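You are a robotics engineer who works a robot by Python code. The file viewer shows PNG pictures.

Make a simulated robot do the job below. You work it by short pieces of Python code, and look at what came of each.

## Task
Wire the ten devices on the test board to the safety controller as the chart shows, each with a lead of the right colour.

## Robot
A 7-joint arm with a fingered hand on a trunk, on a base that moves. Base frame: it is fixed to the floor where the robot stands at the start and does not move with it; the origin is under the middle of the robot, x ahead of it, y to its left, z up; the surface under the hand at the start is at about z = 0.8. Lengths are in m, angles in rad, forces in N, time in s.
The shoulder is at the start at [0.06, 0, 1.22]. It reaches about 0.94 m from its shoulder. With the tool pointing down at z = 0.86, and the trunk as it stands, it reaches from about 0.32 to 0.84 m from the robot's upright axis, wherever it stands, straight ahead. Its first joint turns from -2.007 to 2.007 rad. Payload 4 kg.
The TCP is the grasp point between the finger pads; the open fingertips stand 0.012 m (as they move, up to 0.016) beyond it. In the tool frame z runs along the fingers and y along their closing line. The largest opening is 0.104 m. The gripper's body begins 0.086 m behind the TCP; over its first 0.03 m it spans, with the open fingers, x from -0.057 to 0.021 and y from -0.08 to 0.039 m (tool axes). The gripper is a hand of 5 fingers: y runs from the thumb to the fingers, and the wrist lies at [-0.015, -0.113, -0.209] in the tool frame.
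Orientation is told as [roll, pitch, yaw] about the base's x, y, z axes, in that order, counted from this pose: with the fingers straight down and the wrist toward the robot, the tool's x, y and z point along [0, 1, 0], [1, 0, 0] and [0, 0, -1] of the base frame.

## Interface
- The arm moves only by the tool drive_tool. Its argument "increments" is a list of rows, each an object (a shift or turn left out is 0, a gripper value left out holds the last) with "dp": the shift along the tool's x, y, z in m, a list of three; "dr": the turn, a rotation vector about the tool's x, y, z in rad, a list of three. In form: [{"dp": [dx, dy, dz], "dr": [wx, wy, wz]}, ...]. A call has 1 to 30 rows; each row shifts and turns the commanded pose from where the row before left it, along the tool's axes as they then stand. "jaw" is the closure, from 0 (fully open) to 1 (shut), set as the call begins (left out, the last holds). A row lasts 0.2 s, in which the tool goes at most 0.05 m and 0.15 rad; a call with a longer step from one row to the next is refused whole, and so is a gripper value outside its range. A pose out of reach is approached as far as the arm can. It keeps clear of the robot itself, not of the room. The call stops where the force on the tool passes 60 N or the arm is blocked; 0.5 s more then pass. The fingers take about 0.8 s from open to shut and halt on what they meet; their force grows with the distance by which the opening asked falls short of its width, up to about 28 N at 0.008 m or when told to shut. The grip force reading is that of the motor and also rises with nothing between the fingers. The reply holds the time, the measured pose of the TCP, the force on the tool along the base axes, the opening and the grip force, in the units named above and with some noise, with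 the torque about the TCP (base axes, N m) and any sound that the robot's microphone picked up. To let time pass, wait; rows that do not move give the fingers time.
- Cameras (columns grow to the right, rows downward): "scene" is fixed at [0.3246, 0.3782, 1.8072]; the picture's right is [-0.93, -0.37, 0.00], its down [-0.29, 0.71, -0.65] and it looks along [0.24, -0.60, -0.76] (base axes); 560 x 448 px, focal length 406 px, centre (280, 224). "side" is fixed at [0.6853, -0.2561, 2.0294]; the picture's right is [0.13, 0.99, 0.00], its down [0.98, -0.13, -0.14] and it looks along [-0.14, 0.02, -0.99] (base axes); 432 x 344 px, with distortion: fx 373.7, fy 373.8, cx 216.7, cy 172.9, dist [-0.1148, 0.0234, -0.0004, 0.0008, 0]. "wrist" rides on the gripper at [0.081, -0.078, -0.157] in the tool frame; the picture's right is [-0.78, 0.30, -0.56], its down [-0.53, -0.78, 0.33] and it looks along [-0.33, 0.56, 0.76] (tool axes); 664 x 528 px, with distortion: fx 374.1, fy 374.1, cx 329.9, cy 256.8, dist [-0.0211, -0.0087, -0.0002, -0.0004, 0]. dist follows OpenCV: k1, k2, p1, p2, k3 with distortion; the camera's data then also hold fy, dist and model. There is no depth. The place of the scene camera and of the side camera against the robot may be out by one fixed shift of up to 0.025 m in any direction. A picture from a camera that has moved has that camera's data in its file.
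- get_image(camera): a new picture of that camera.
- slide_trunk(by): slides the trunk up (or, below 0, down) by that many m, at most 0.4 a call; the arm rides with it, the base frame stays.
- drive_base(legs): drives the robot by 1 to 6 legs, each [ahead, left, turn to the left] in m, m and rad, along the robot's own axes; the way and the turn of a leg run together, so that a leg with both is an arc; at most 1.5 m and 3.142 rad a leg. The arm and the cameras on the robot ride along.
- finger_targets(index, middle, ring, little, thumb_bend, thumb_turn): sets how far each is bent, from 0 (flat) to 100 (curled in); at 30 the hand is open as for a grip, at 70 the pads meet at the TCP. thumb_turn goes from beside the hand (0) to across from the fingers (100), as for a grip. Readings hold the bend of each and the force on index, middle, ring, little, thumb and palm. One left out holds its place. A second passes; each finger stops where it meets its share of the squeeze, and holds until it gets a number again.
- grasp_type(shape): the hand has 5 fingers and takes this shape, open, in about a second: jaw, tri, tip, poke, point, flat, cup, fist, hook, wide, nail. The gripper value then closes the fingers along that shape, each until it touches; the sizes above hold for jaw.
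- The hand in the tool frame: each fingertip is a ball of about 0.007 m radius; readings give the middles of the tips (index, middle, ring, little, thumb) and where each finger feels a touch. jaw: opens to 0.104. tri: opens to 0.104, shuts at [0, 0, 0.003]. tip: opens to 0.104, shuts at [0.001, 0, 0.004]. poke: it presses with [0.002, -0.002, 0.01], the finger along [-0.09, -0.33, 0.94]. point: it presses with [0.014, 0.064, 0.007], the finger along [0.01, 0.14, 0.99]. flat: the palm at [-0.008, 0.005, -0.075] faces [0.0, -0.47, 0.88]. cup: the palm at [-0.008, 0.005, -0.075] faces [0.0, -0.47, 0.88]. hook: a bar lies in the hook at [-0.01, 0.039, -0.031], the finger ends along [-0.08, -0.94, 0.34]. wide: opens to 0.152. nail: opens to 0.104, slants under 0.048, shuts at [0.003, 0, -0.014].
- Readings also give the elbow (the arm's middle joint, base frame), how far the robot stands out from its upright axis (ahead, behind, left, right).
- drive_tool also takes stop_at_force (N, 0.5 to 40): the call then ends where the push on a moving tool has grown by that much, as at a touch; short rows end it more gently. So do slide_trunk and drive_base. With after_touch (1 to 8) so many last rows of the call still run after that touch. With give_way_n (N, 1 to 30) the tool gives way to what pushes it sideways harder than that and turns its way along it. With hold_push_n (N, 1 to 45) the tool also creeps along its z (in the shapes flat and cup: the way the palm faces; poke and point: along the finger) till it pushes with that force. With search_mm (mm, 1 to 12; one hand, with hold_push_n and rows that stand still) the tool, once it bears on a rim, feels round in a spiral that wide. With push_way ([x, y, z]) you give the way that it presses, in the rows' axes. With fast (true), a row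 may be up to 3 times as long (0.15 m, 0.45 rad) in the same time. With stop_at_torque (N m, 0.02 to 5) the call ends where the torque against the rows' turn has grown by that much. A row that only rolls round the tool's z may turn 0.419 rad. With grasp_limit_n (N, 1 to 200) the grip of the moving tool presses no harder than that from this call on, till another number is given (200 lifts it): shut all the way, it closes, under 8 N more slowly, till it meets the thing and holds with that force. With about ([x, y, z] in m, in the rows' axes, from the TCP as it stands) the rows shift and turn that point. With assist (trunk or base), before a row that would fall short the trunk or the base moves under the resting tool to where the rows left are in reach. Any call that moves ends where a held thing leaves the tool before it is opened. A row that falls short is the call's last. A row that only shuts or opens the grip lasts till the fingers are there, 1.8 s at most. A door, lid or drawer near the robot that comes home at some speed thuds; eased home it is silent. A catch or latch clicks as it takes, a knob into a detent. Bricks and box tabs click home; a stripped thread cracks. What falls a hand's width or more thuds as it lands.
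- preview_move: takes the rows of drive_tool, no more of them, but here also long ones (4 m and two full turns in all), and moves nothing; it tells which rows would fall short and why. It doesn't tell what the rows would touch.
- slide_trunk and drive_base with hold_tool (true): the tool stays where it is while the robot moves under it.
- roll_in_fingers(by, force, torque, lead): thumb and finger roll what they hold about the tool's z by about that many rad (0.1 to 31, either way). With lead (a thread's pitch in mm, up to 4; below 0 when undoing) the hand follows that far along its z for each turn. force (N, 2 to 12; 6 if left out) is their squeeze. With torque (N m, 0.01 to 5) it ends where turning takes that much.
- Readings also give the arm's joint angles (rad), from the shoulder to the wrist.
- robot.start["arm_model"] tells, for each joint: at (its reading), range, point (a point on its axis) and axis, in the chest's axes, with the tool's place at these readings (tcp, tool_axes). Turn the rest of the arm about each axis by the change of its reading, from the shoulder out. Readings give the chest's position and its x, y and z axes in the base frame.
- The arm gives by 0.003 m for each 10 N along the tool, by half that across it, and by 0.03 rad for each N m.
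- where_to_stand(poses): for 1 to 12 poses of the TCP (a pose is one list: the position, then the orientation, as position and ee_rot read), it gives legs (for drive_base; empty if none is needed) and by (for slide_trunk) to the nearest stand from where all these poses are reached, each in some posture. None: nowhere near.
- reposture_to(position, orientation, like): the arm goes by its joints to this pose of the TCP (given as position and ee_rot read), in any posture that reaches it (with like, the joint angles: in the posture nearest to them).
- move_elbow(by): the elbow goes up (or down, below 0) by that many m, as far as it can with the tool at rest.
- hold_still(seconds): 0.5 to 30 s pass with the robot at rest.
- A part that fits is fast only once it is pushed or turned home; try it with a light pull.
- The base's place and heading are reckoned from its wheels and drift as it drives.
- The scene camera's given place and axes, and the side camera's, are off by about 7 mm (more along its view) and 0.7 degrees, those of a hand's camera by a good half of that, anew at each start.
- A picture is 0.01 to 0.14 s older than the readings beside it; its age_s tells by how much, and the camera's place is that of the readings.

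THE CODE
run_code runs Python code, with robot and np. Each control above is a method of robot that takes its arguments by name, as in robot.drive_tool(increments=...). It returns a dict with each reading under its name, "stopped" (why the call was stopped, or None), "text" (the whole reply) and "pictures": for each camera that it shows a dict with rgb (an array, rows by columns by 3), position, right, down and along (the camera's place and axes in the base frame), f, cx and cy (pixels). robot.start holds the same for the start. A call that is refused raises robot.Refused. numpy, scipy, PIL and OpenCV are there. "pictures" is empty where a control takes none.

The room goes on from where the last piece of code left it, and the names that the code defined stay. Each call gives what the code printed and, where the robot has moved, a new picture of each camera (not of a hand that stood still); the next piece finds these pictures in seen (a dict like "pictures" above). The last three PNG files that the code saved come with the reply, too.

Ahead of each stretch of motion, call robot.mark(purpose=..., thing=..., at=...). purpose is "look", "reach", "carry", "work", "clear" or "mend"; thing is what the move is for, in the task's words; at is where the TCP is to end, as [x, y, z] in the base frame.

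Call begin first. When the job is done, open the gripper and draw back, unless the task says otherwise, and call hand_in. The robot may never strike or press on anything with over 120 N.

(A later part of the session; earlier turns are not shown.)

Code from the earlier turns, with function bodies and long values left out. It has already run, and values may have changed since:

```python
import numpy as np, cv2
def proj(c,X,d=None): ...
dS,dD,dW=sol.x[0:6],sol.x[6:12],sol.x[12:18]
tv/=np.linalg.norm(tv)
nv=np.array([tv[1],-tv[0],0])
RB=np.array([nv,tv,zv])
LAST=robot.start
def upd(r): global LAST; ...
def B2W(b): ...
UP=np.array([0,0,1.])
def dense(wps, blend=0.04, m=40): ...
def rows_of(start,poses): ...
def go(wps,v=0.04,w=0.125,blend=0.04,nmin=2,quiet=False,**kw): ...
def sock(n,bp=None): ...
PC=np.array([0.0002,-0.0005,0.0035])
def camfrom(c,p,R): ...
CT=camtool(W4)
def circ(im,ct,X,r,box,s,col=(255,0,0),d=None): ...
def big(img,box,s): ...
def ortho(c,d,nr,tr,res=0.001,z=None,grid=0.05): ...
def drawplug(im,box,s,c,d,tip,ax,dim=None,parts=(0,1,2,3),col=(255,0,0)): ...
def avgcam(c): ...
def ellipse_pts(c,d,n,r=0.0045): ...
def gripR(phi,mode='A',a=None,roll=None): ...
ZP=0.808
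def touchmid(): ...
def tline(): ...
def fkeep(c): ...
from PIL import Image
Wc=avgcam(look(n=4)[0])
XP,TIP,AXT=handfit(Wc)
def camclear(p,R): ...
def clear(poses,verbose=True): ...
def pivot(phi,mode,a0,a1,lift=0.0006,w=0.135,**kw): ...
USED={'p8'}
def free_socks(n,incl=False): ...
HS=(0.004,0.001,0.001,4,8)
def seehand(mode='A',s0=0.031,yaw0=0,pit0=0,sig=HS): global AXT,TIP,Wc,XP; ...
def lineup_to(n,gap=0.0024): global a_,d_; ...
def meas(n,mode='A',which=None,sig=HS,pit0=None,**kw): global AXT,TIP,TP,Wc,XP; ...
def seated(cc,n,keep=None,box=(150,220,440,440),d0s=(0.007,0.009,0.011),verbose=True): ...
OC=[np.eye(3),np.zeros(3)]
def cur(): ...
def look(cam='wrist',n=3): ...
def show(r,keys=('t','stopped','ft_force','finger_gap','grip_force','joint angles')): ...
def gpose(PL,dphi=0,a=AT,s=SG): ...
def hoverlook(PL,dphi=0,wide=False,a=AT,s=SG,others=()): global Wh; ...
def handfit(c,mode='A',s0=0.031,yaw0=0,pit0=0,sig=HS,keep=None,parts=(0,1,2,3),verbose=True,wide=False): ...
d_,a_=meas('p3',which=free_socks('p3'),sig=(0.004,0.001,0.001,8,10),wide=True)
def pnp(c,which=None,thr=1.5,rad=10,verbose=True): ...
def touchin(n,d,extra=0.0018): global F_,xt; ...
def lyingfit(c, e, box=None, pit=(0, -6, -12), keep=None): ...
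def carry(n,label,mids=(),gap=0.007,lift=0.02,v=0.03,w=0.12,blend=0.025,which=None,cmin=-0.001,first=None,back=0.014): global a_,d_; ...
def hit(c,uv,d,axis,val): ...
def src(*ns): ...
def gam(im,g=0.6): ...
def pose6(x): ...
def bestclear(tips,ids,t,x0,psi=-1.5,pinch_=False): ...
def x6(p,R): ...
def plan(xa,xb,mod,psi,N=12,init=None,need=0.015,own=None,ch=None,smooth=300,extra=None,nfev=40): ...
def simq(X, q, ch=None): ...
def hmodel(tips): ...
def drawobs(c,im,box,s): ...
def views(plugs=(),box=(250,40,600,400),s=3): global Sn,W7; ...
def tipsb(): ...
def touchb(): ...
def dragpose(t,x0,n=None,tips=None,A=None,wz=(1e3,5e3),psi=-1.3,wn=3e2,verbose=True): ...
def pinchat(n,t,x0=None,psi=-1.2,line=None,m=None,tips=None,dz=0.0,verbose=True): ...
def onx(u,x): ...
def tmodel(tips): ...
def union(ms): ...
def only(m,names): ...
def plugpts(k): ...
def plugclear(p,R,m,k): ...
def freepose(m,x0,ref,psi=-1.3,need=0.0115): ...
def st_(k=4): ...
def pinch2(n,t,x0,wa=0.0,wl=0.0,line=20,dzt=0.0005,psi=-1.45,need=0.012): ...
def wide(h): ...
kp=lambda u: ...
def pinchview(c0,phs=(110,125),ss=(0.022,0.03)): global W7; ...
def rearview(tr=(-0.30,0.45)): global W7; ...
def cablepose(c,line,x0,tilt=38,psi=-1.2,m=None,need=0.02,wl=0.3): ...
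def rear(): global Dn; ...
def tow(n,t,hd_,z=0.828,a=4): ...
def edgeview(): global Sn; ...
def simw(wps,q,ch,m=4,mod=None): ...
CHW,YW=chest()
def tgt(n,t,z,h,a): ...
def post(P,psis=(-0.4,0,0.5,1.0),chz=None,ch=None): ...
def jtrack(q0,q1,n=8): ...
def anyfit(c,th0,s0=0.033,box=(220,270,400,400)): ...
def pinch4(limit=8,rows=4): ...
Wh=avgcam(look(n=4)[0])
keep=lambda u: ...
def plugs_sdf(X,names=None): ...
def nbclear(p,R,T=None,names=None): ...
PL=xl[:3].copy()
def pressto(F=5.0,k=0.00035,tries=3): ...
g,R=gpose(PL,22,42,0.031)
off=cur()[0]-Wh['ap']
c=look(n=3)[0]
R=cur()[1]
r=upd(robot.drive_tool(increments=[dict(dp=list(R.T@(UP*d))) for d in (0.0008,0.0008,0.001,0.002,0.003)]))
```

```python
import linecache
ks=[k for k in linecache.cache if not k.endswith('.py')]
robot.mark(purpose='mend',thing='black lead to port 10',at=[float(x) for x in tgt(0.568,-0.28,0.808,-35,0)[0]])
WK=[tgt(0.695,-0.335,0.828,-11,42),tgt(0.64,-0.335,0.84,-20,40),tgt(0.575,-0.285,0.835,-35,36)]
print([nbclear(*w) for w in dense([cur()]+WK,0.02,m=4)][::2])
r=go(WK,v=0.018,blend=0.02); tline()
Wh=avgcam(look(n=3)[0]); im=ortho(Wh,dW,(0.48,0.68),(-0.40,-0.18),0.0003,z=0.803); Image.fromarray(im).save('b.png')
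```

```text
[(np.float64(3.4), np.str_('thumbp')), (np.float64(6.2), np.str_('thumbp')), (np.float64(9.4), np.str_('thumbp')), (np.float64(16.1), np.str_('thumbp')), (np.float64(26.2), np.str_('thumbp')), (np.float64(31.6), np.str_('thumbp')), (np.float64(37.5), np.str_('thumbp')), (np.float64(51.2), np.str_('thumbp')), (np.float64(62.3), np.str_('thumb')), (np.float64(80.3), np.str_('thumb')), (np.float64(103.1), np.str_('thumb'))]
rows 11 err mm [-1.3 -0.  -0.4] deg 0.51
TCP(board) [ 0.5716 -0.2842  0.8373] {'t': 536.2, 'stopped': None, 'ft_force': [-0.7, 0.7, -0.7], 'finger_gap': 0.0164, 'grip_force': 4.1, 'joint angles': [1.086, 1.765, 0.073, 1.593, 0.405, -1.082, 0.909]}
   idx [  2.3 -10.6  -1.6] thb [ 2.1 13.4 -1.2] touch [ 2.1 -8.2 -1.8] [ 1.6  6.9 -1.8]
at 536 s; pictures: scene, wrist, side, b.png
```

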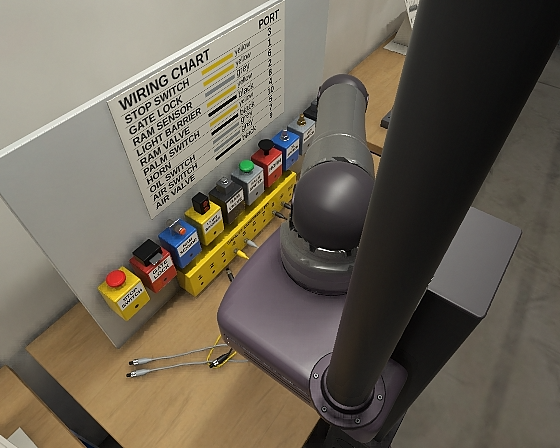

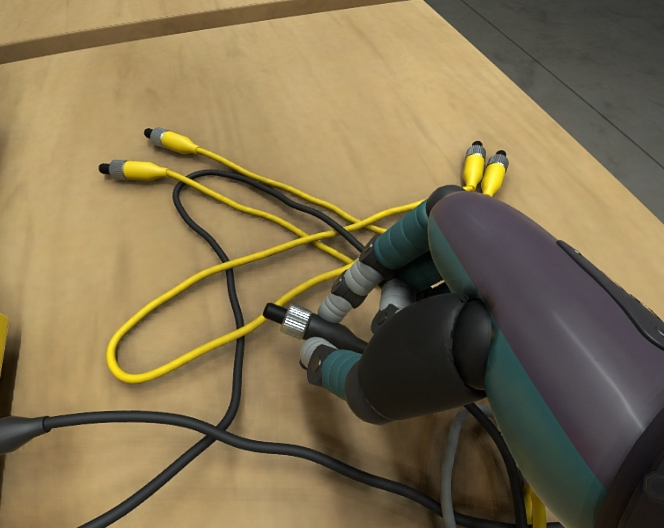

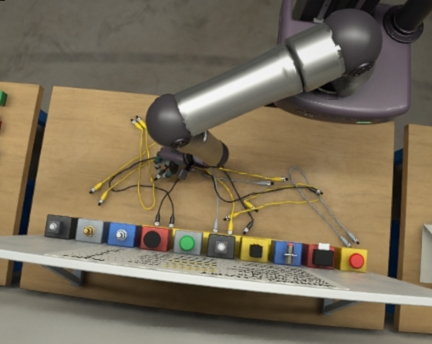

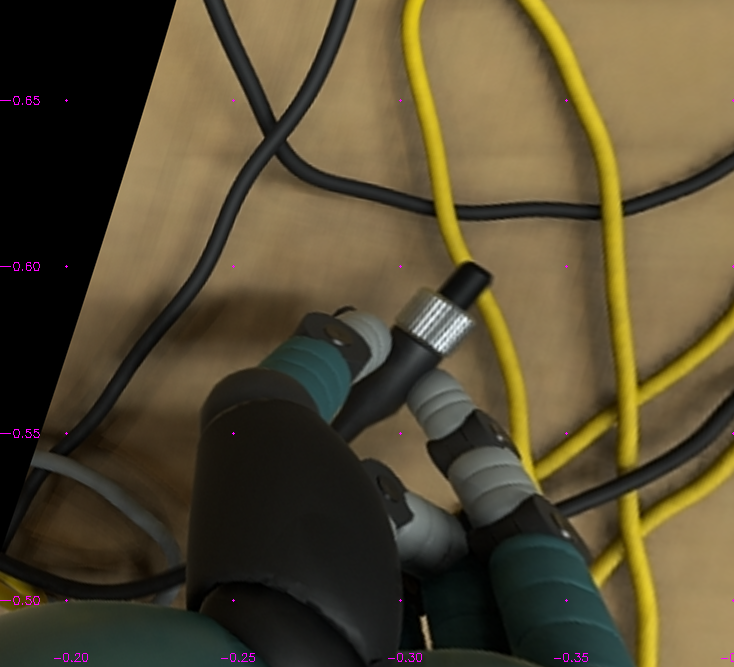

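```python
r=go([tgt(0.570,-0.279,0.820,-35,32),tgt(0.570,-0.279,0.8115,-35,30)],v=0.008,blend=0.005,stop_at_force=4); tline()
p,R=cur(); ps=[(p,R)]+[tgt(0.570,-0.279,z,-35,a) for z,a in ((0.8125,25),(0.8135,17.5),(0.8145,10),(0.815,3),(0.815,0))]
print(clear([ps[-1]])); simw([ps[-1]],np.array(LAST['joint angles']),CHW)
r=upd(robot.drive_tool(increments=rows_of((p,R),ps),jaw=0.76,grasp_limit_n=8)); show(r)
PL=hoverlook(np.array([0.570+0.031*np.cos(np.radians(35)),-0.279-0.031*np.sin(np.radians(35)),-40.]),0,wide=True,a=0)
```

```text
rows 5 err mm [ 0.7 -0.  -0.5] deg 0.42
TCP(board) [ 0.5688 -0.2784  0.8139] {'t': 538.3, 'stopped': None, 'ft_force': [0.0, 0.4, 0.3], 'finger_gap': 0.015, 'grip_force': 3.2, 'joint angles': [1.061, 1.789, 0.077, 1.541, 0.496, -0.998, 0.817]}
   idx [  2.3 -10.6  -1.6] thb [ 3.  13.5 -0.2] touch [ 1.8 -6.6 -3.5] [ 2.5  6.  -3.1]
clearance [(('cam', 'devices'), 36), (('index', 'table'), 47), (('thumb', 'table'), 57)]
0.035643320094317046
0 [ 0.57  -0.279  0.818] [ 0.92  1.65  0.06  1.39  1.39 -0.67 -0.17] margin 0.93 elbow [ 0.59 -0.17  1.38] wrist [ 0.62 -0.18  1.03]
TCP(board) [ 0.5696 -0.278   0.8197] {'t': 540.8, 'stopped': None, 'ft_force': [0.7, 0.2, -0.7], 'finger_gap': 0.0241, 'grip_force': 0.1, 'joint angles': [0.923, 1.656, 0.059, 1.403, 1.379, -0.674, -0.157]}
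plug [  0.5888  -0.2984 -36.5609] score 0.57 shift [-6.6 -1.6  3.4]
at 541 s; pictures: scene, wrist, side, a.png
```

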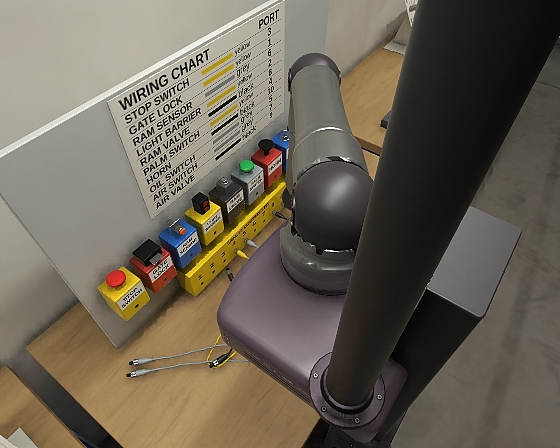

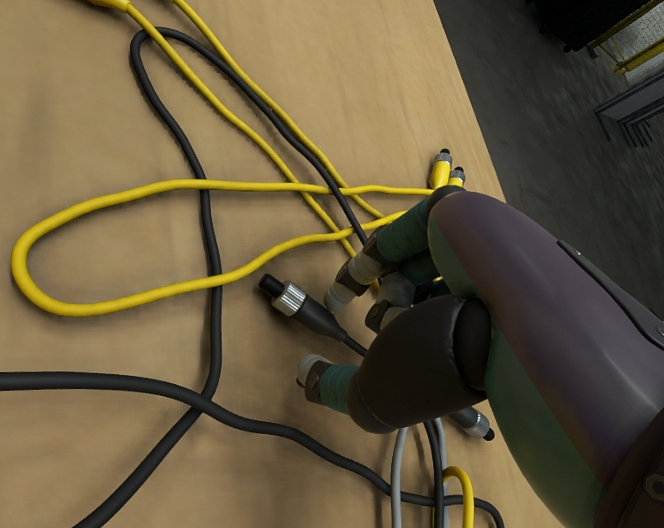

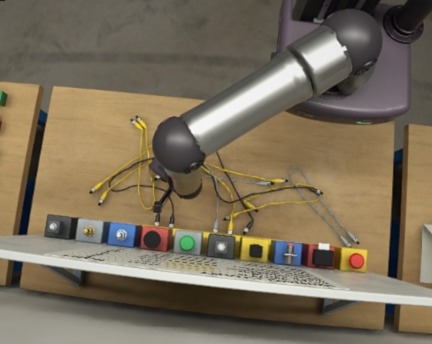

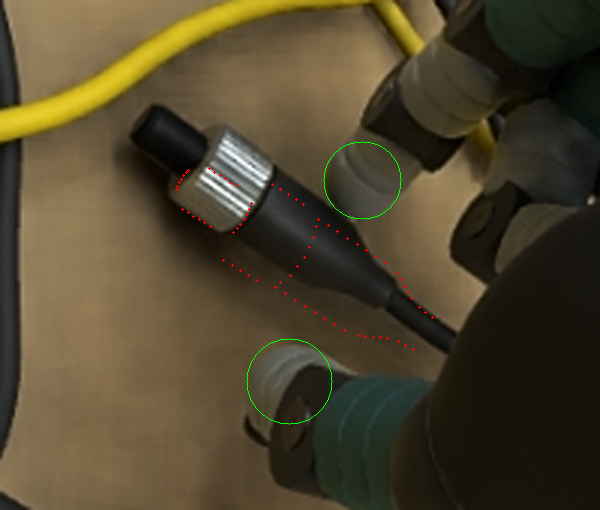

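```python
def guess(uv0,uv1,c=None):
    c=c or Wh; b=hit(c,uv0,dW,2,ZP); e=hit(c,uv1,dW,2,ZP); return np.array([b[0],b[1],np.degrees(np.arctan2(*(b-e)[[1,0]]))])
PL=hoverlook(guess((264,281),(344,336)),0,wide=True,a=0)
g,R=gpose(PL,0,0,0.031); off=cur()[0]-Wh['ap']; print(off,RB@(g-cur()[0]))
```

```text
plug [  0.5948  -0.3095 -39.6326] score 0.91 shift [ 0.8 -1.5 -1.5]
[ 1.54594751e-04  5.07507755e-04 -4.53753373e-06] [ 0.00080709 -0.01204097 -0.00820637]
at 541 s; pictures: a.png
```

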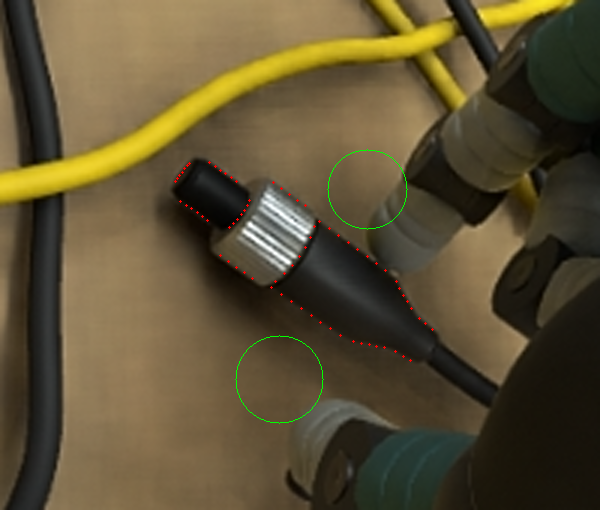

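```python
def upgrip(PL,dphi=0,a0=0,a1=45,s=0.031,F=5,hz=0.004,turn=0):
    g,R=gpose(PL,dphi,a0,s); off=cur()[0]-Wh['ap']
    if np.abs(off).max()>0.004: print('odd offset',off); return False
    h=cur()[0][2]-g[2]; wps=[(g+off+UP*min(0.016,max(hz,h*0.5)),R),(g+off-UP*0.006,R)]
    r=go(wps,v=0.005,blend=0.004,stop_at_force=F,quiet=True)
    hh=((cur()[0]+cur()[1]@PC)[2]-ZP)*1e3; print('pinch above axis mm %.1f'%hh,'stopped' if r['stopped'] else 'NOT stopped',r['ft_force'],touchb(),tipsb()[[0,4],2])
    if not r['stopped'] or hh>2.2: print('no clean landing'); return False
    r=upd(robot.drive_tool(increments=[dict(dp=[0,0,0])]*2,jaw=1.0,grasp_limit_n=8)); print('gap',r['finger_gap'],'grip',r['grip_force'],r['finger forces'],'Fz',r['ft_force'][2]); tline()
    if touchmid() is None or r['finger_gap']<0.003 or r['grip_force']<6: print('no firm pinch'); return False
    if a1!=a0:
        r=pivot(PL[2]+dphi,'A',a0,a1,lift=0.0005); tline(); print(r['finger forces'])
        if r['stopped']: return False
    seehand(pit0=35-a1+5); return LAST['grip_force']>6.5
ok=upgrip(PL); print(ok)
```

```text
pinch above axis mm 1.6 stopped [1.1, 0.9, 2.2] [[0.5587, -0.3093, 0.8011], None, None, None, None] [0.8093 0.8099]
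gap 0.0071 grip 8.3 [10.0, 0.1, 0.1, 0.1, 7.7, 0.0] Fz 2.0
   idx [  3.5 -11.1  -4.1] thb [ 1.2 14.3 -2.1] touch [ 4.9 -8.  -5.2] [ 2.2  8.9 -3.4]
TCP(board) [ 0.5679 -0.2899  0.8116] {'t': 546.2, 'stopped': None, 'ft_force': [-0.4, -0.3, 0.4], 'finger_gap': 0.006, 'grip_force': 3.7, 'joint angles': [1.004, 1.909, 0.016, 1.452, 0.452, -1.166, 1.14]}
   idx [ 3.8 -6.8 -3. ] thb [ 2.1 11.2 -2.1] touch [ 2.5 -5.4 -2.3] [ 1.8  8.1 -2.6]
[2.2, 0.0, 0.0, 0.0, 2.4, 0.0]
hand: s,L,U,yaw,pitch [ 30.6   0.7  -5.    6.1 -11.5] spread [0.  0.1 0.2 0.  0.1] 7 prior LU [ 1.3 -2.4] yaw 4.1 delta 0.2 cost 44
False
at 546 s; pictures: scene, wrist, side, a.png
```

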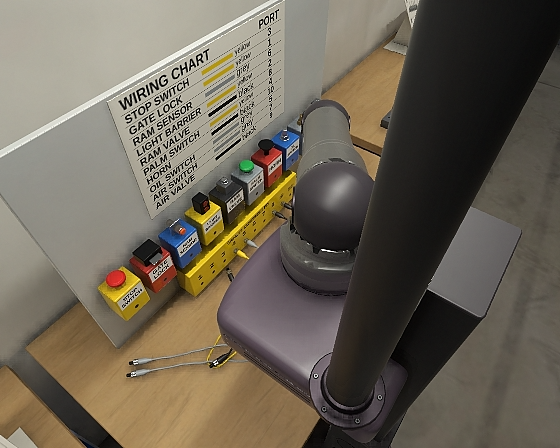

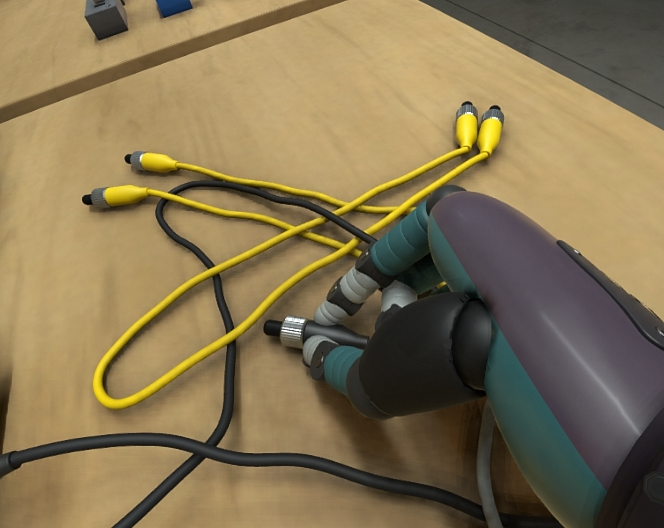

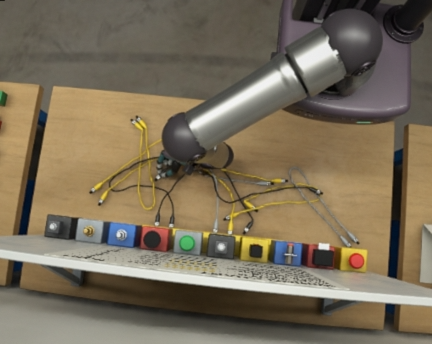

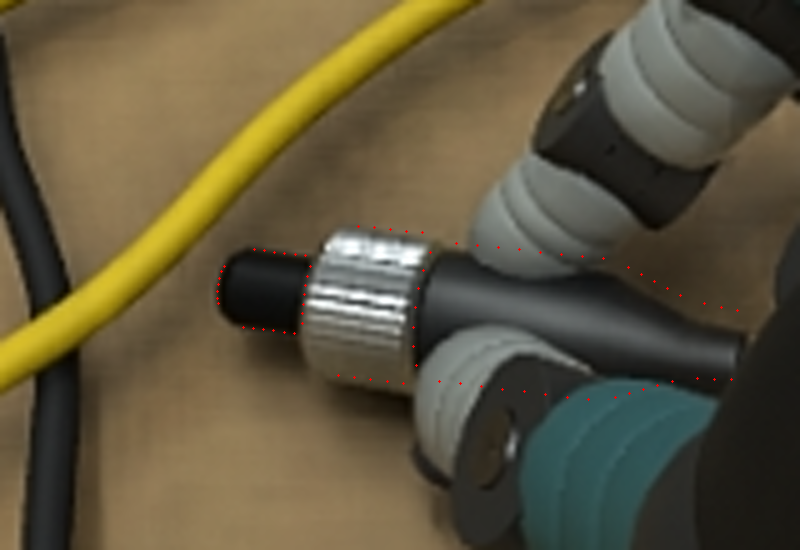

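```python
r=upd(robot.drive_tool(increments=[dict(dp=[0,0,0])]*3,jaw=1.0,grasp_limit_n=15)); show(r); tline(); print(r['finger forces'],r['bend'])
if touchmid() is not None: seehand(pit0=-8)
```

```text
TCP(board) [ 0.5676 -0.2901  0.8121] {'t': 547.0, 'stopped': None, 'ft_force': [-1.4, -0.6, 2.4], 'finger_gap': 0.0023, 'grip_force': 6.5, 'joint angles': [1.004, 1.909, 0.016, 1.454, 0.452, -1.166, 1.138]}
   idx [ 2.7 -6.  -2.5] thb [ 1.8 10.4 -2.5] touch [ 3.1 -5.4 -2.6] [ 1.5  9.  -2.7]
[6.1, 0.0, 0.0, 0.0, 5.7, 0.0] [69.0, 100.0, 100.0, 100.0, 68.0, 100.0]
hand: s,L,U,yaw,pitch [ 31.1   1.6  -4.4   5.7 -11.6] spread [0.1 0.3 0.  0.5 0.3] 4 prior LU [ 1.8 -2.8] yaw 1.7 delta -0.3 cost 42
at 547 s; pictures: scene, wrist, side, a.png
```

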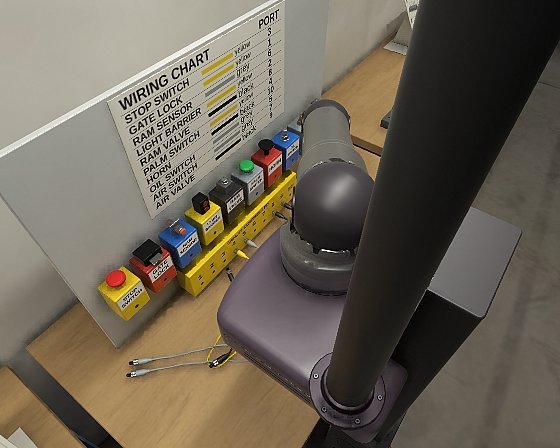

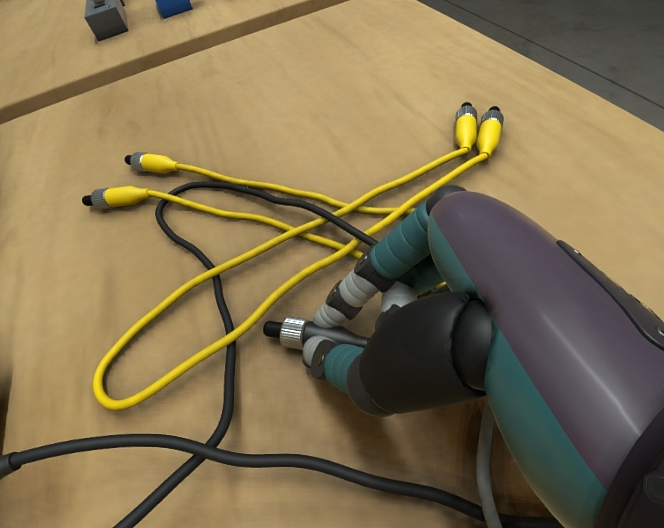

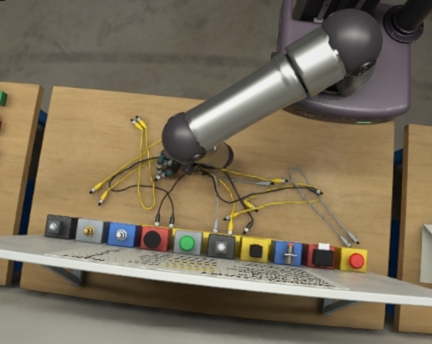

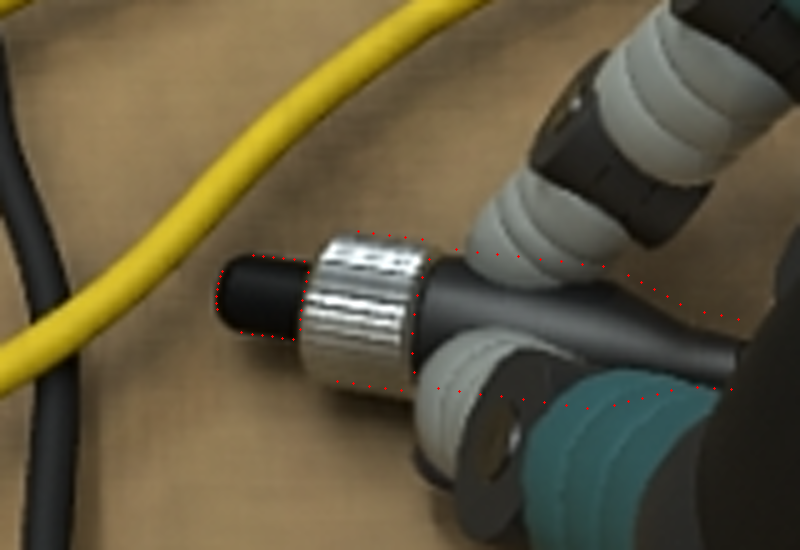

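```python
r=carry('p10','black lead to port 10',mids=[((0.63,-0.33,0.865),0.75)],gap=0.007,lift=0.025,v=0.022); print(LAST['finger forces'])
```

```text
clearance [(('little', 'table'), 6), (('index', 'table'), 33), (('thumb', 'table'), 33)]
clearance [(('thumb', 'controller'), 40), (('index', 'controller'), 40), (('little', 'table'), 44)]
rows 10 err mm [ 0.6 -0.2 -1.6] deg 0.11
TCP(board) [ 0.6994 -0.3272  0.8483] {'t': 549.4, 'stopped': None, 'ft_force': [0.4, 0.3, -0.1], 'finger_gap': 0.003, 'grip_force': 6.8, 'joint angles': [0.925, 1.777, -0.134, 1.337, -0.084, -0.929, 1.204]}
   idx [ 4.3 -5.4 -2.1] thb [ 2.4 10.8 -1.2] touch [ 4.  -4.6 -2.7] [ 3.4  8.6 -2.1]
pnp ['p10', 'd8'] shift mm [-0.5 -1.3  0.6] mrad [-0.2  0.1 -0.3] max res 0.1
hand: s,L,U,yaw,pitch [30.6  2.6 -4.8  4.8 -7.5] spread [0.  0.  0.1 0.  0. ] 5 prior LU [ 2.  -3.1] yaw 4.5 delta -2.0 cost 24
socket - tip [ 5.7  0.5 -1.9] yaw/pitch [-0.8  4.1] cam clear 0.074
[5.5, 0.0, 0.1, 0.1, 5.5, 0.0]
at 550 s; pictures: scene, wrist, side, a.png
```

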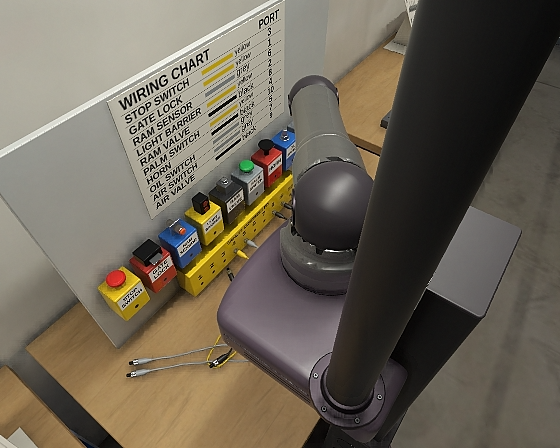

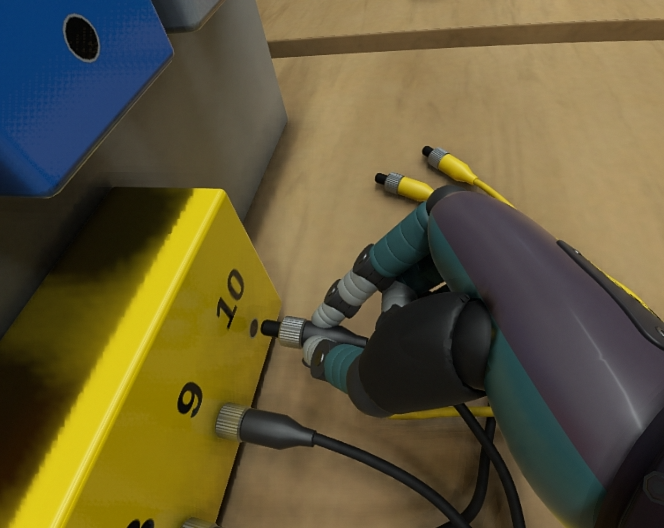

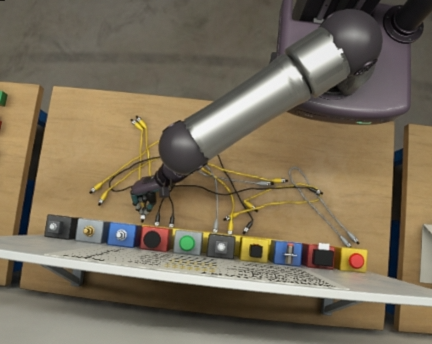

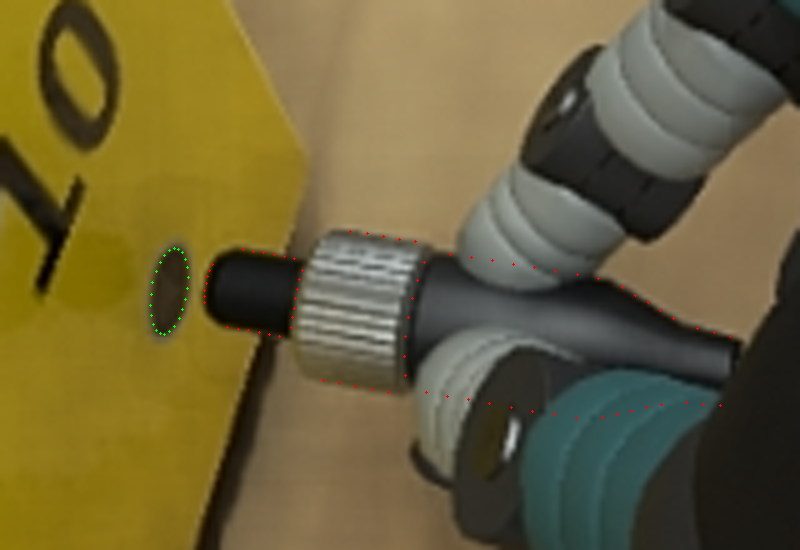

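```python
robot.mark(purpose='work',thing='black lead to port 10',at=[float(x) for x in cur()[0]+B2W(d_+[0.011,0,0])])
r=lineup_to('p10',gap=0.003)
if np.abs(d_[1:]).max()<0.003 and np.abs(a_).max()<6 and 0.0005<d_[0]<0.007 and touchmid() is not None:
    Image.fromarray(Wc['drawn']).resize((480,330)).save('b.png'); xt=touchin('p10',d_)
```

```text
dyaw 0.0 dpitch -4.6
   idx [ 4.3 -5.4 -2.1] thb [ 2.4 10.8 -1.2] touch [ 3.7 -5.3 -2.5] [ 2.6  8.9 -2.1]
pnp ['d8'] shift mm [-0.8 -0.7  0. ] mrad [ 0.6 -0.7 -0.2] max res 0.0
hand: s,L,U,yaw,pitch [ 30.3   3.4  -2.7   0.  -16.9] spread [0.  0.1 0.  0.3 0.6] 4 prior LU [ 1.8 -3. ] yaw 4.5 delta -1.8 cost 38
socket - tip [3.8 1.7 1.7] yaw/pitch [-5.3 -9.6] cam clear 0.057
at 551 s; pictures: scene, wrist, side, a.png
```

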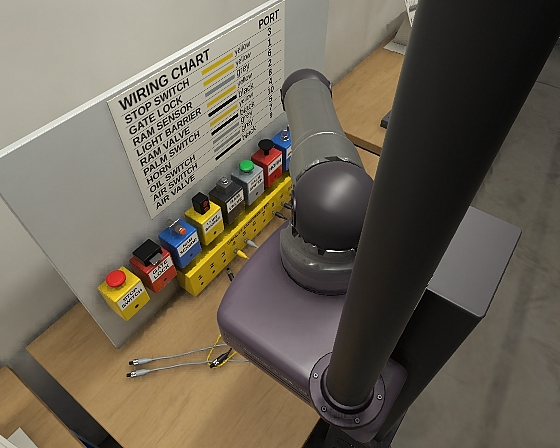

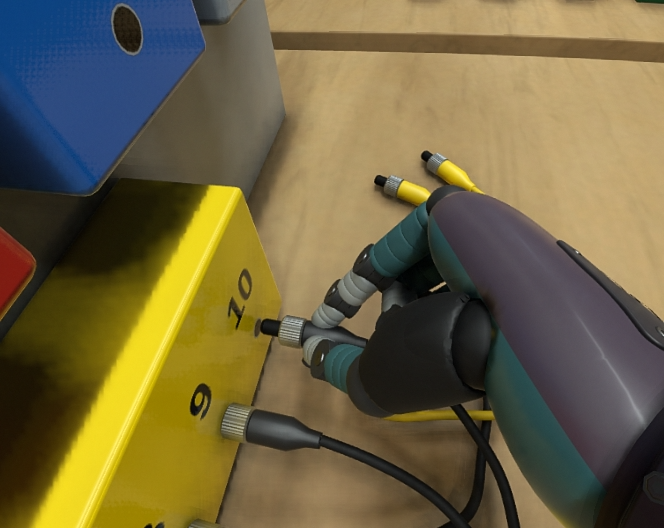

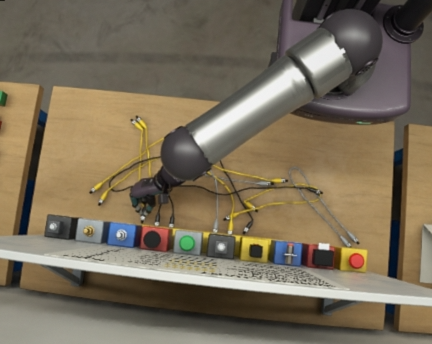

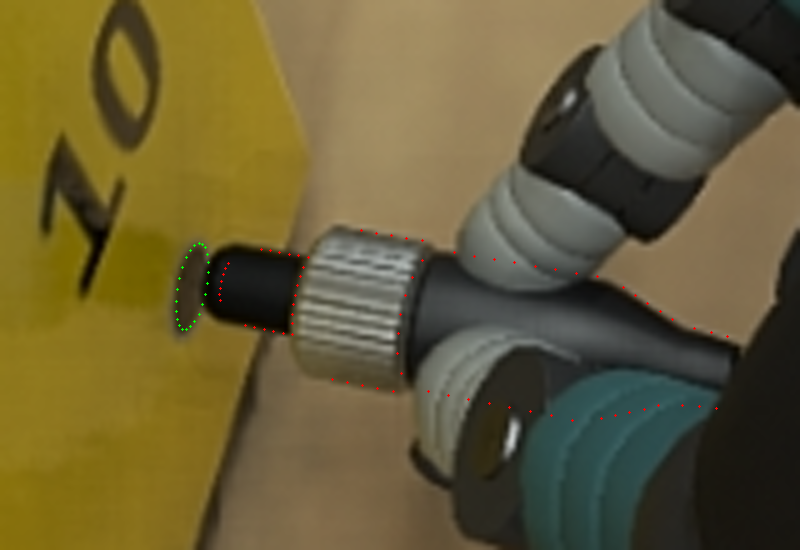

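```python
def fkeep2(c):
    k0=fkeep(c); ui=proj(CT,c['tips'][0],dW)
    return lambda u:k0(u)&(np.linalg.norm(u-ui,axis=1)>16.5)&~((u[:,0]>ui[0])&(u[:,0]<ui[0]+22)&(u[:,1]<ui[1]+16))
def meas(n,mode='A',which=None,sig=HS,pit0=None,nimg=6,**kw):
    global Wc,TIP,AXT,XP,TP
    Wc=avgcam(look(n=nimg)[0]); p,R,o=pnp(Wc,free_socks(n,True) if which is None else list(set(which)|{n}),rad=6); TP=(p,R)
    XP,TIP,AXT=handfit(Wc,mode,s0=XP[0],yaw0=XP[3],pit0=XP[4] if pit0 is None else pit0,sig=sig,keep=fkeep2(Wc),**kw)
    d=RB@(sock(n)-(p+R@TIP)); a=np.degrees(RB@R@AXT)[1:]
    print('socket - tip',(d*1e3).round(1),'yaw/pitch',a.round(1),'cam clear %.3f'%camclear(p,R))
    box=(220,270,380,380); im=big(Wc['rgb'],box,5); drawplug(im,box,5,CT,dW,TIP,AXT)
    for u in ellipse_pts(camfrom(Wc,p,R),dW,n)[1]: cv2.circle(im,(int((u[0]-box[0])*5),int((u[1]-box[1])*5)),1,(0,255,0),-1)
    Wc['drawn']=im; Image.fromarray(im).save('a.png'); return d,a
for i in range(3):
    XP=np.array([0.0306,0.0026,-0.0048,4.8,-7.0]); d_,a_=meas('p10')
```

```text
pnp ['p10', 'd8'] shift mm [-0.9 -1.  -0. ] mrad [-1.1  1.3 -0.2] max res 0.2
hand: s,L,U,yaw,pitch [ 34.8   0.7  -2.7   9.5 -25.1] spread [0.5 0.2 0.2 0.3 1.5] 4 prior LU [ 1.8 -3. ] yaw 4.5 delta -1.8 cost 58
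socket - tip [ 0.7 -0.3  7.4] yaw/pitch [  3.5 -17.4] cam clear 0.057
pnp ['p10', 'd8'] shift mm [-0.9 -1.  -0. ] mrad [-1.   1.2 -0.2] max res 0.2
hand: s,L,U,yaw,pitch [ 34.6   0.7  -2.5   9.3 -24.7] spread [0.3 0.3 0.2 0.4 1.1] 3 prior LU [ 1.8 -3. ] yaw 4.5 delta -1.8 cost 58
socket - tip [ 0.9 -0.3  6.9] yaw/pitch [  3.4 -16.9] cam clear 0.057
pnp ['p10', 'd8'] shift mm [-0.9 -1.  -0. ] mrad [-1.   1.1 -0.2] max res 0.2
hand: s,L,U,yaw,pitch [ 33.9   1.4  -2.6   8.7 -16.6] spread [ 0.9  1.1  0.7  5.5 11.6] 7 prior LU [ 1.8 -3. ] yaw 4.5 delta -1.8 cost 61
socket - tip [ 0.4 -0.7  2.1] yaw/pitch [ 3.  -9.2] cam clear 0.057
at 552 s; pictures: a.png
```

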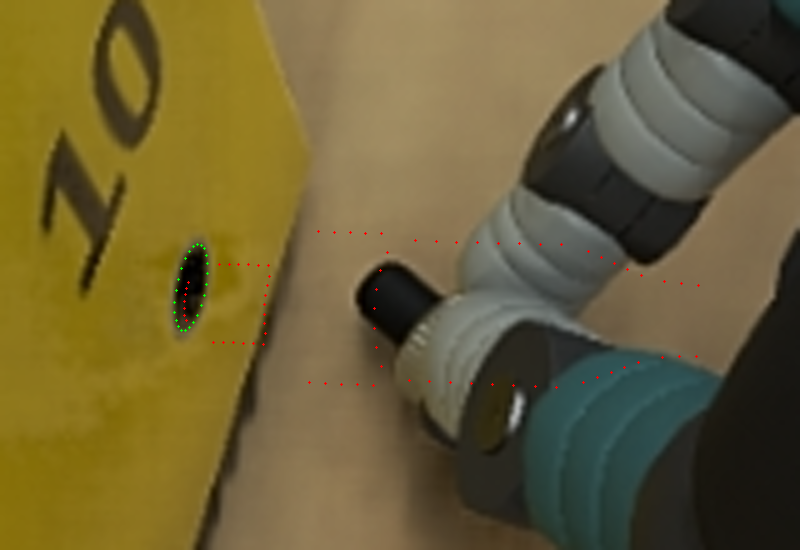

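```python
robot.mark(purpose='mend',thing='black lead to port 10',at=[float(x) for x in tgt(0.70,-0.335,0.808,-15,40)[0]])
r=go([tgt(0.665,-0.365,0.875,-12,40)],v=0.02)
r=upd(robot.grasp_type(shape='nail')); print(r['bend'],r['fingertips'],r['finger_gap'])
r=upd(robot.drive_tool(increments=[dict(dp=[0,0,0])],jaw=0.74,grasp_limit_n=5)); print(r['bend'],r['fingertips'],r['finger_gap'])
Wh=avgcam(look(n=4)[0]); box=(240,200,460,440); im=gam(big(Wh['rgb'],box,4),0.8)
for t in Wh['tips']: circ(im,CT,t,0.007,box,4,d=dW)
Image.fromarray(im).save('a.png'); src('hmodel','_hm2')
```

```text
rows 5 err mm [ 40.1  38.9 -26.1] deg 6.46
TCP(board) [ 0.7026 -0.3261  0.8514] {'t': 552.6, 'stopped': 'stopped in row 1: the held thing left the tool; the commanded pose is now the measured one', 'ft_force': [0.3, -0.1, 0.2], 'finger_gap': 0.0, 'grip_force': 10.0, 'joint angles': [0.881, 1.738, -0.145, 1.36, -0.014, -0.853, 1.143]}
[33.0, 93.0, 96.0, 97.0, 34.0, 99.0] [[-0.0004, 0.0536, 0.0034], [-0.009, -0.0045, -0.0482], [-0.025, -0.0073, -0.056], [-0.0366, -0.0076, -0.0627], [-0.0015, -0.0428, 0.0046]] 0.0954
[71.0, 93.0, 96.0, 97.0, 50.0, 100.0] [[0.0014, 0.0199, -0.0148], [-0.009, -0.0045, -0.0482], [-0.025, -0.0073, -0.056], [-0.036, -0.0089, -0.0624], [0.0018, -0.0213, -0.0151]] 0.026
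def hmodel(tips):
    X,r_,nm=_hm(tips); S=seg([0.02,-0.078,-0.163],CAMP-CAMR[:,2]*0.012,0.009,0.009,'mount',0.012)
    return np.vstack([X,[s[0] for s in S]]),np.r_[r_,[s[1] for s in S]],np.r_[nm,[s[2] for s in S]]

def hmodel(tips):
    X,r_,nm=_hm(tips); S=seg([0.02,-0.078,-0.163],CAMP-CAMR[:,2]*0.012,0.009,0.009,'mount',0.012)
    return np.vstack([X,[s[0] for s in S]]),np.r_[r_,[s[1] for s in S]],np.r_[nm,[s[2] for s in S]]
at 556 s; pictures: scene, wrist, side, a.png
```

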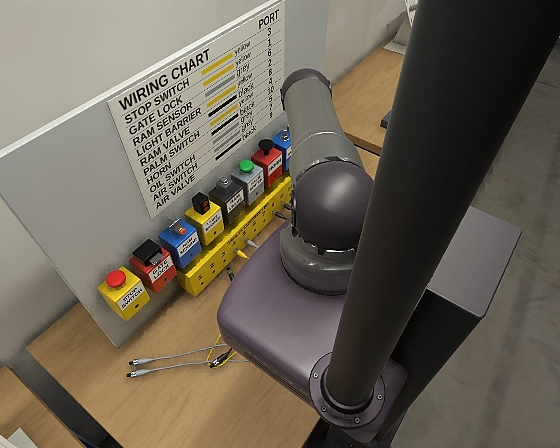

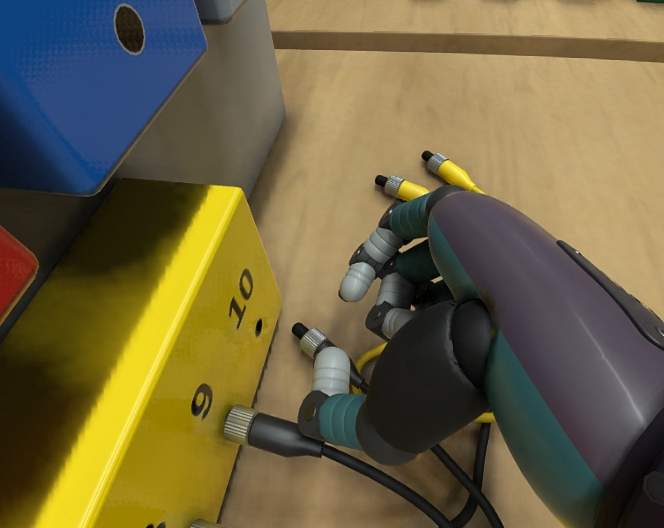

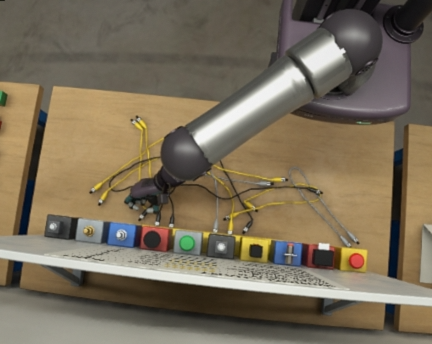

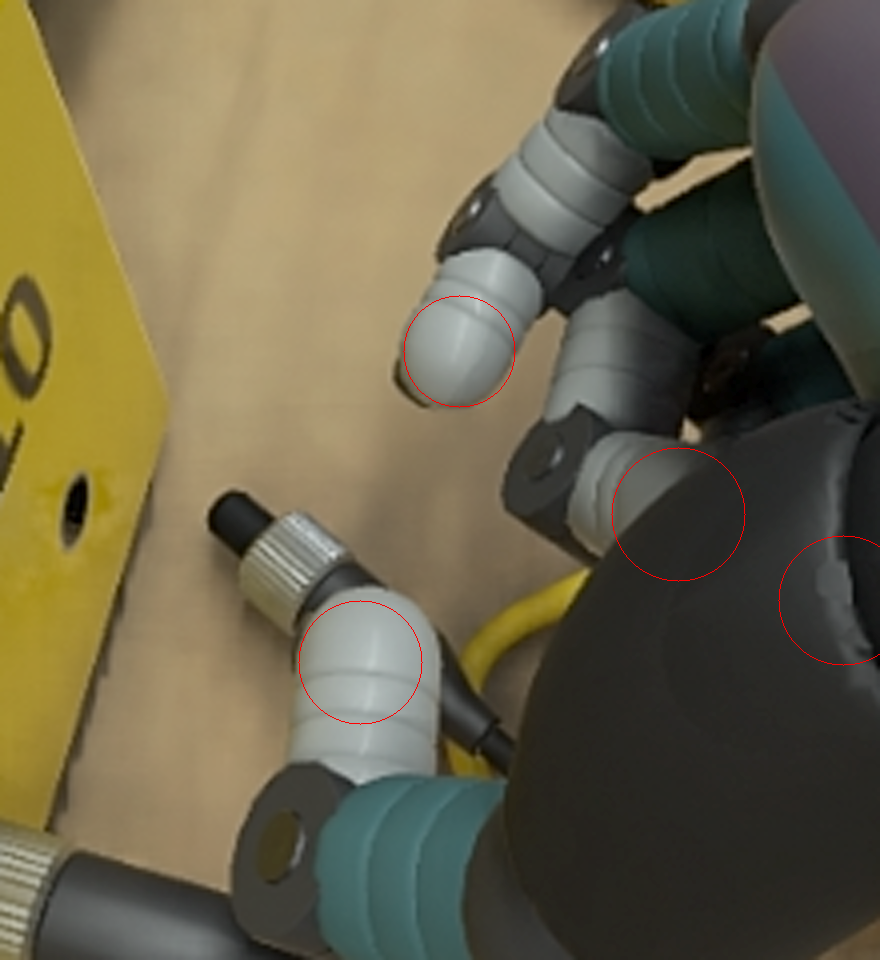

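```python
print(LAST['finger forces'],touchb(),LAST['ft_force'])
r=go([tgt(0.695,-0.345,0.858,-5,42),tgt(0.675,-0.36,0.875,-8,40)],v=0.015,blend=0.01)
Wh=avgcam(look(n=6)[0]); p_,R_,o=pnp(Wh,free_socks('p10',True)); cc=camfrom(Wh,p_,R_)
ims=[]
for k in ('p9','p8'):
    u=proj(cc,sock(k),dW); print(k,u)
    if u[1]<510:
        box=(int(u[0]-40),int(u[1]-50),int(u[0]+140),min(528,int(u[1]+70))); x,f=seated(cc,k,box=box); im=gam(big(Wh['rgb'],box,5),0.8); drawplug(im,box,5,cc,dW,*f(x)[:2]); Image.fromarray(im).save(k+'.png')
```

```text
[0.0, 0.0, 0.1, 0.0, 0.0, 0.0] [] [0.7, 0.3, -0.1]
rows 6 err mm [-2.   2.5  0.4] deg 0.45
TCP(board) [ 0.6705 -0.3577  0.8779] {'t': 557.2, 'stopped': None, 'ft_force': [0.1, -0.1, 0.2], 'finger_gap': 0.0265, 'grip_force': 0.1, 'joint angles': [0.949, 1.676, -0.176, 1.408, -0.073, -0.857, 1.185]}
pnp ['p10', 'd8', 'd9'] shift mm [ 0.2 -1.2 -0.9] mrad [-1.1  1.3 -4.1] max res 0.5
p9 [165.19709575 496.26872197]
p9 depth,yaw,pitch,t,z [ 9.1 -4.6 -2.1  0.4 -0. ] cost 13
p8 [124.01561989 620.1271801 ]
at 557 s; pictures: scene, wrist, side, p9.png
```

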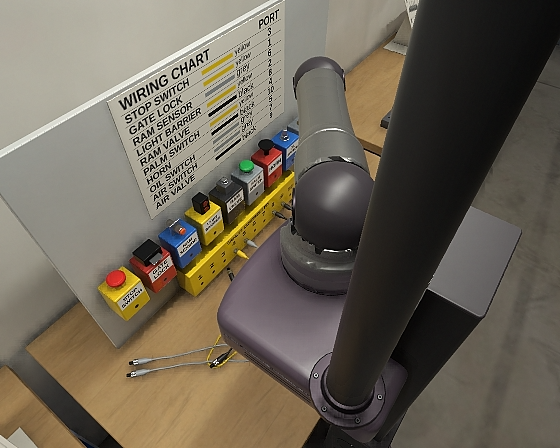

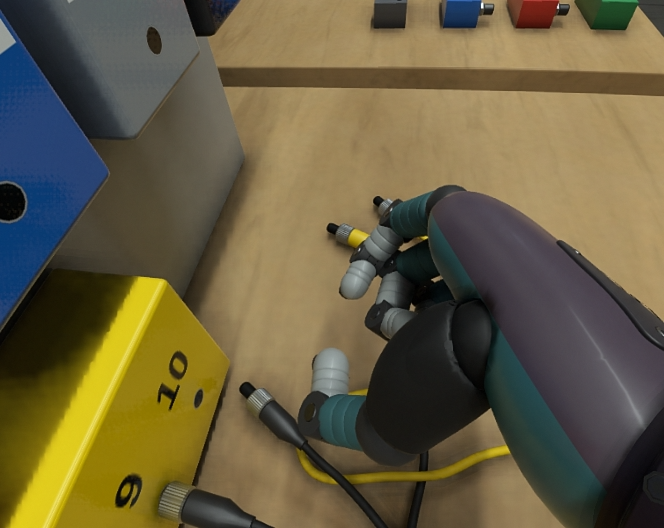

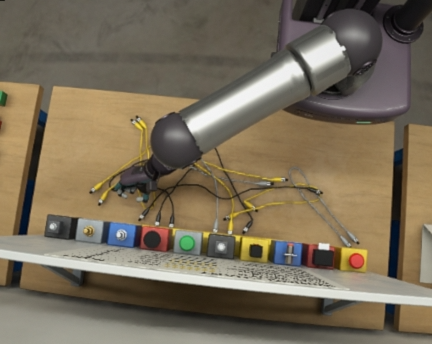

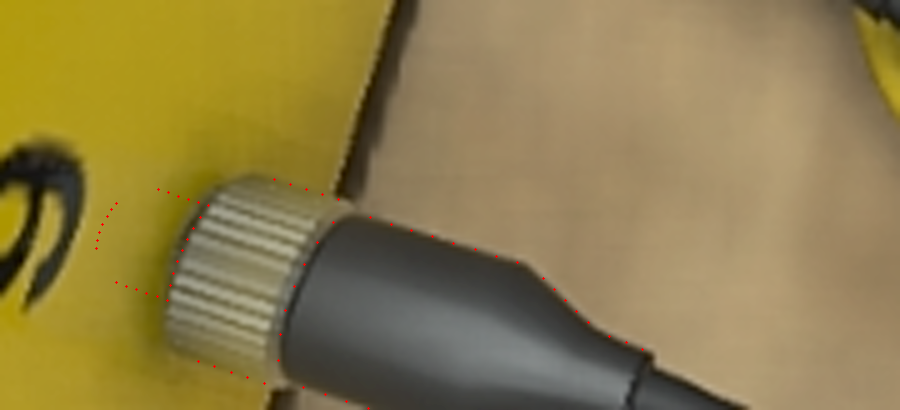

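```python
cc0=camfrom(Wc,*TP); u=proj(cc0,sock('p9'),dW); box=(int(u[0]-40),int(u[1]-50),int(u[0]+140),min(528,int(u[1]+70)))
x,f=seated(cc0,'p9',box=box); im=gam(big(Wc['rgb'],box,5),0.8); drawplug(im,box,5,cc0,dW,*f(x)[:2]); Image.fromarray(im).save('a.png')
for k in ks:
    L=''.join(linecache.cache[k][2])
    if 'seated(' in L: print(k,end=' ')
```

```text
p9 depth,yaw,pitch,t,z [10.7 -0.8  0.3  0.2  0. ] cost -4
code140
at 557 s; pictures: a.png
```

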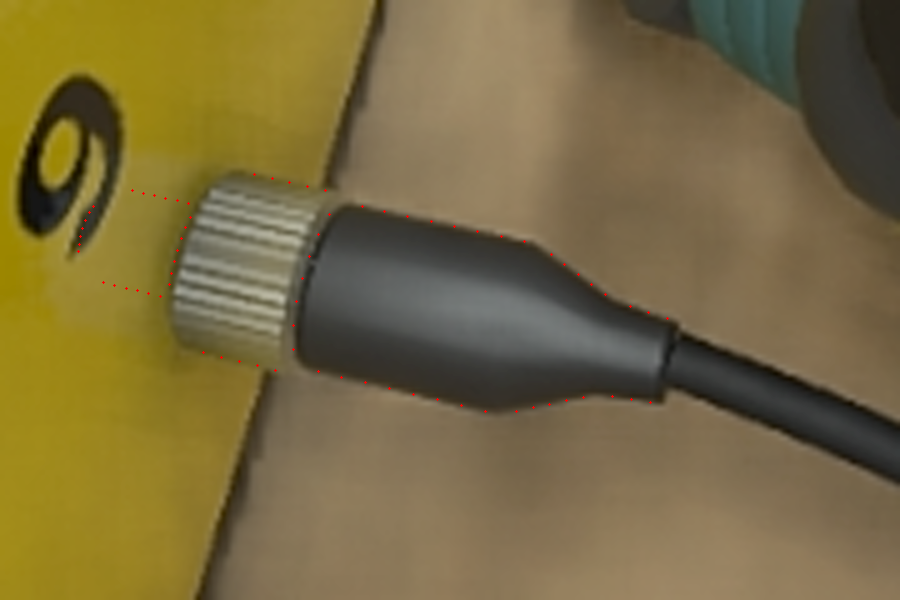

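```python
USED.discard('p9'); Wk=Wh; ck=cc
xk1,fk1=lyingfit(cc,guess((243,385),(300,445),cc)); 
x9,f9=seated(cc,'p9',box=(125,446,305,528)); tip9,ax9,_=f9(x9)
OC[1]=OC[1]+(p_-Wh['ap'])*np.array([1,1,0]); print(RB@(p_-Wh['ap']))
R9=gripR(-2,'A',38); g9=tip9-0.031*ax9-R9@PC
robot.mark(purpose='mend',thing='black lead in port 9',at=[float(x) for x in g9])
r=upd(robot.grasp_type(shape='tip')); print(r['stopped'],r['finger forces'],r['fingertips'][4])
r=go([(g9+UP*0.035-nv*0.02-tv*0.01,R9),(g9+UP*0.024-nv*0.008,R9)],v=0.02,blend=0.01,jaw=0.78,grasp_limit_n=12)
Wh=avgcam(look(n=5)[0]); p_,R_,o=pnp(Wh,free_socks('p9')); cc=camfrom(Wh,p_,R_)
u=proj(cc,sock('p9'),dW); box=(int(u[0]-40),int(u[1]-60),int(u[0]+140),min(528,int(u[1]+70))); x9,f9=seated(cc,'p9',box=box,keep=fkeep(Wh)); im=gam(big(Wh['rgb'],box,5),0.8); drawplug(im,box,5,cc,dW,*f9(x9)[:2]); Image.fromarray(im).save('a.png')
```

```text
lying [ 7.31200e-01 -3.45700e-01 -3.20942e+01 -2.00000e-02  0.00000e+00] cost -20
p9 depth,yaw,pitch,t,z [ 9.1 -4.6 -2.1  0.4 -0. ] cost 13
[ 0.0002211  -0.00117831 -0.00087638]
None [0.0, 0.1, 0.0, 0.0, 0.0, 0.1] [0.0021, -0.0572, 0.0015]
rows 7 err mm [ 0.8 -0.8  0.9] deg 0.3
TCP(board) [ 0.7087 -0.2787  0.8743] {'t': 560.2, 'stopped': None, 'ft_force': [-0.8, 0.3, 0.0], 'finger_gap': 0.0201, 'grip_force': 0.0, 'joint angles': [0.813, 1.655, -0.126, 1.539, 0.01, -0.925, 1.086]}
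pnp ['p10', 'd7', 'd8'] shift mm [-0.8 -0.6  0.1] mrad [-1.2 -1.4 -3.9] max res 0.5
p9 depth,yaw,pitch,t,z [ 8.9 -7.3 -4.7  0.2 -0.1] cost 48
at 560 s; pictures: scene, wrist, side, a.png
```

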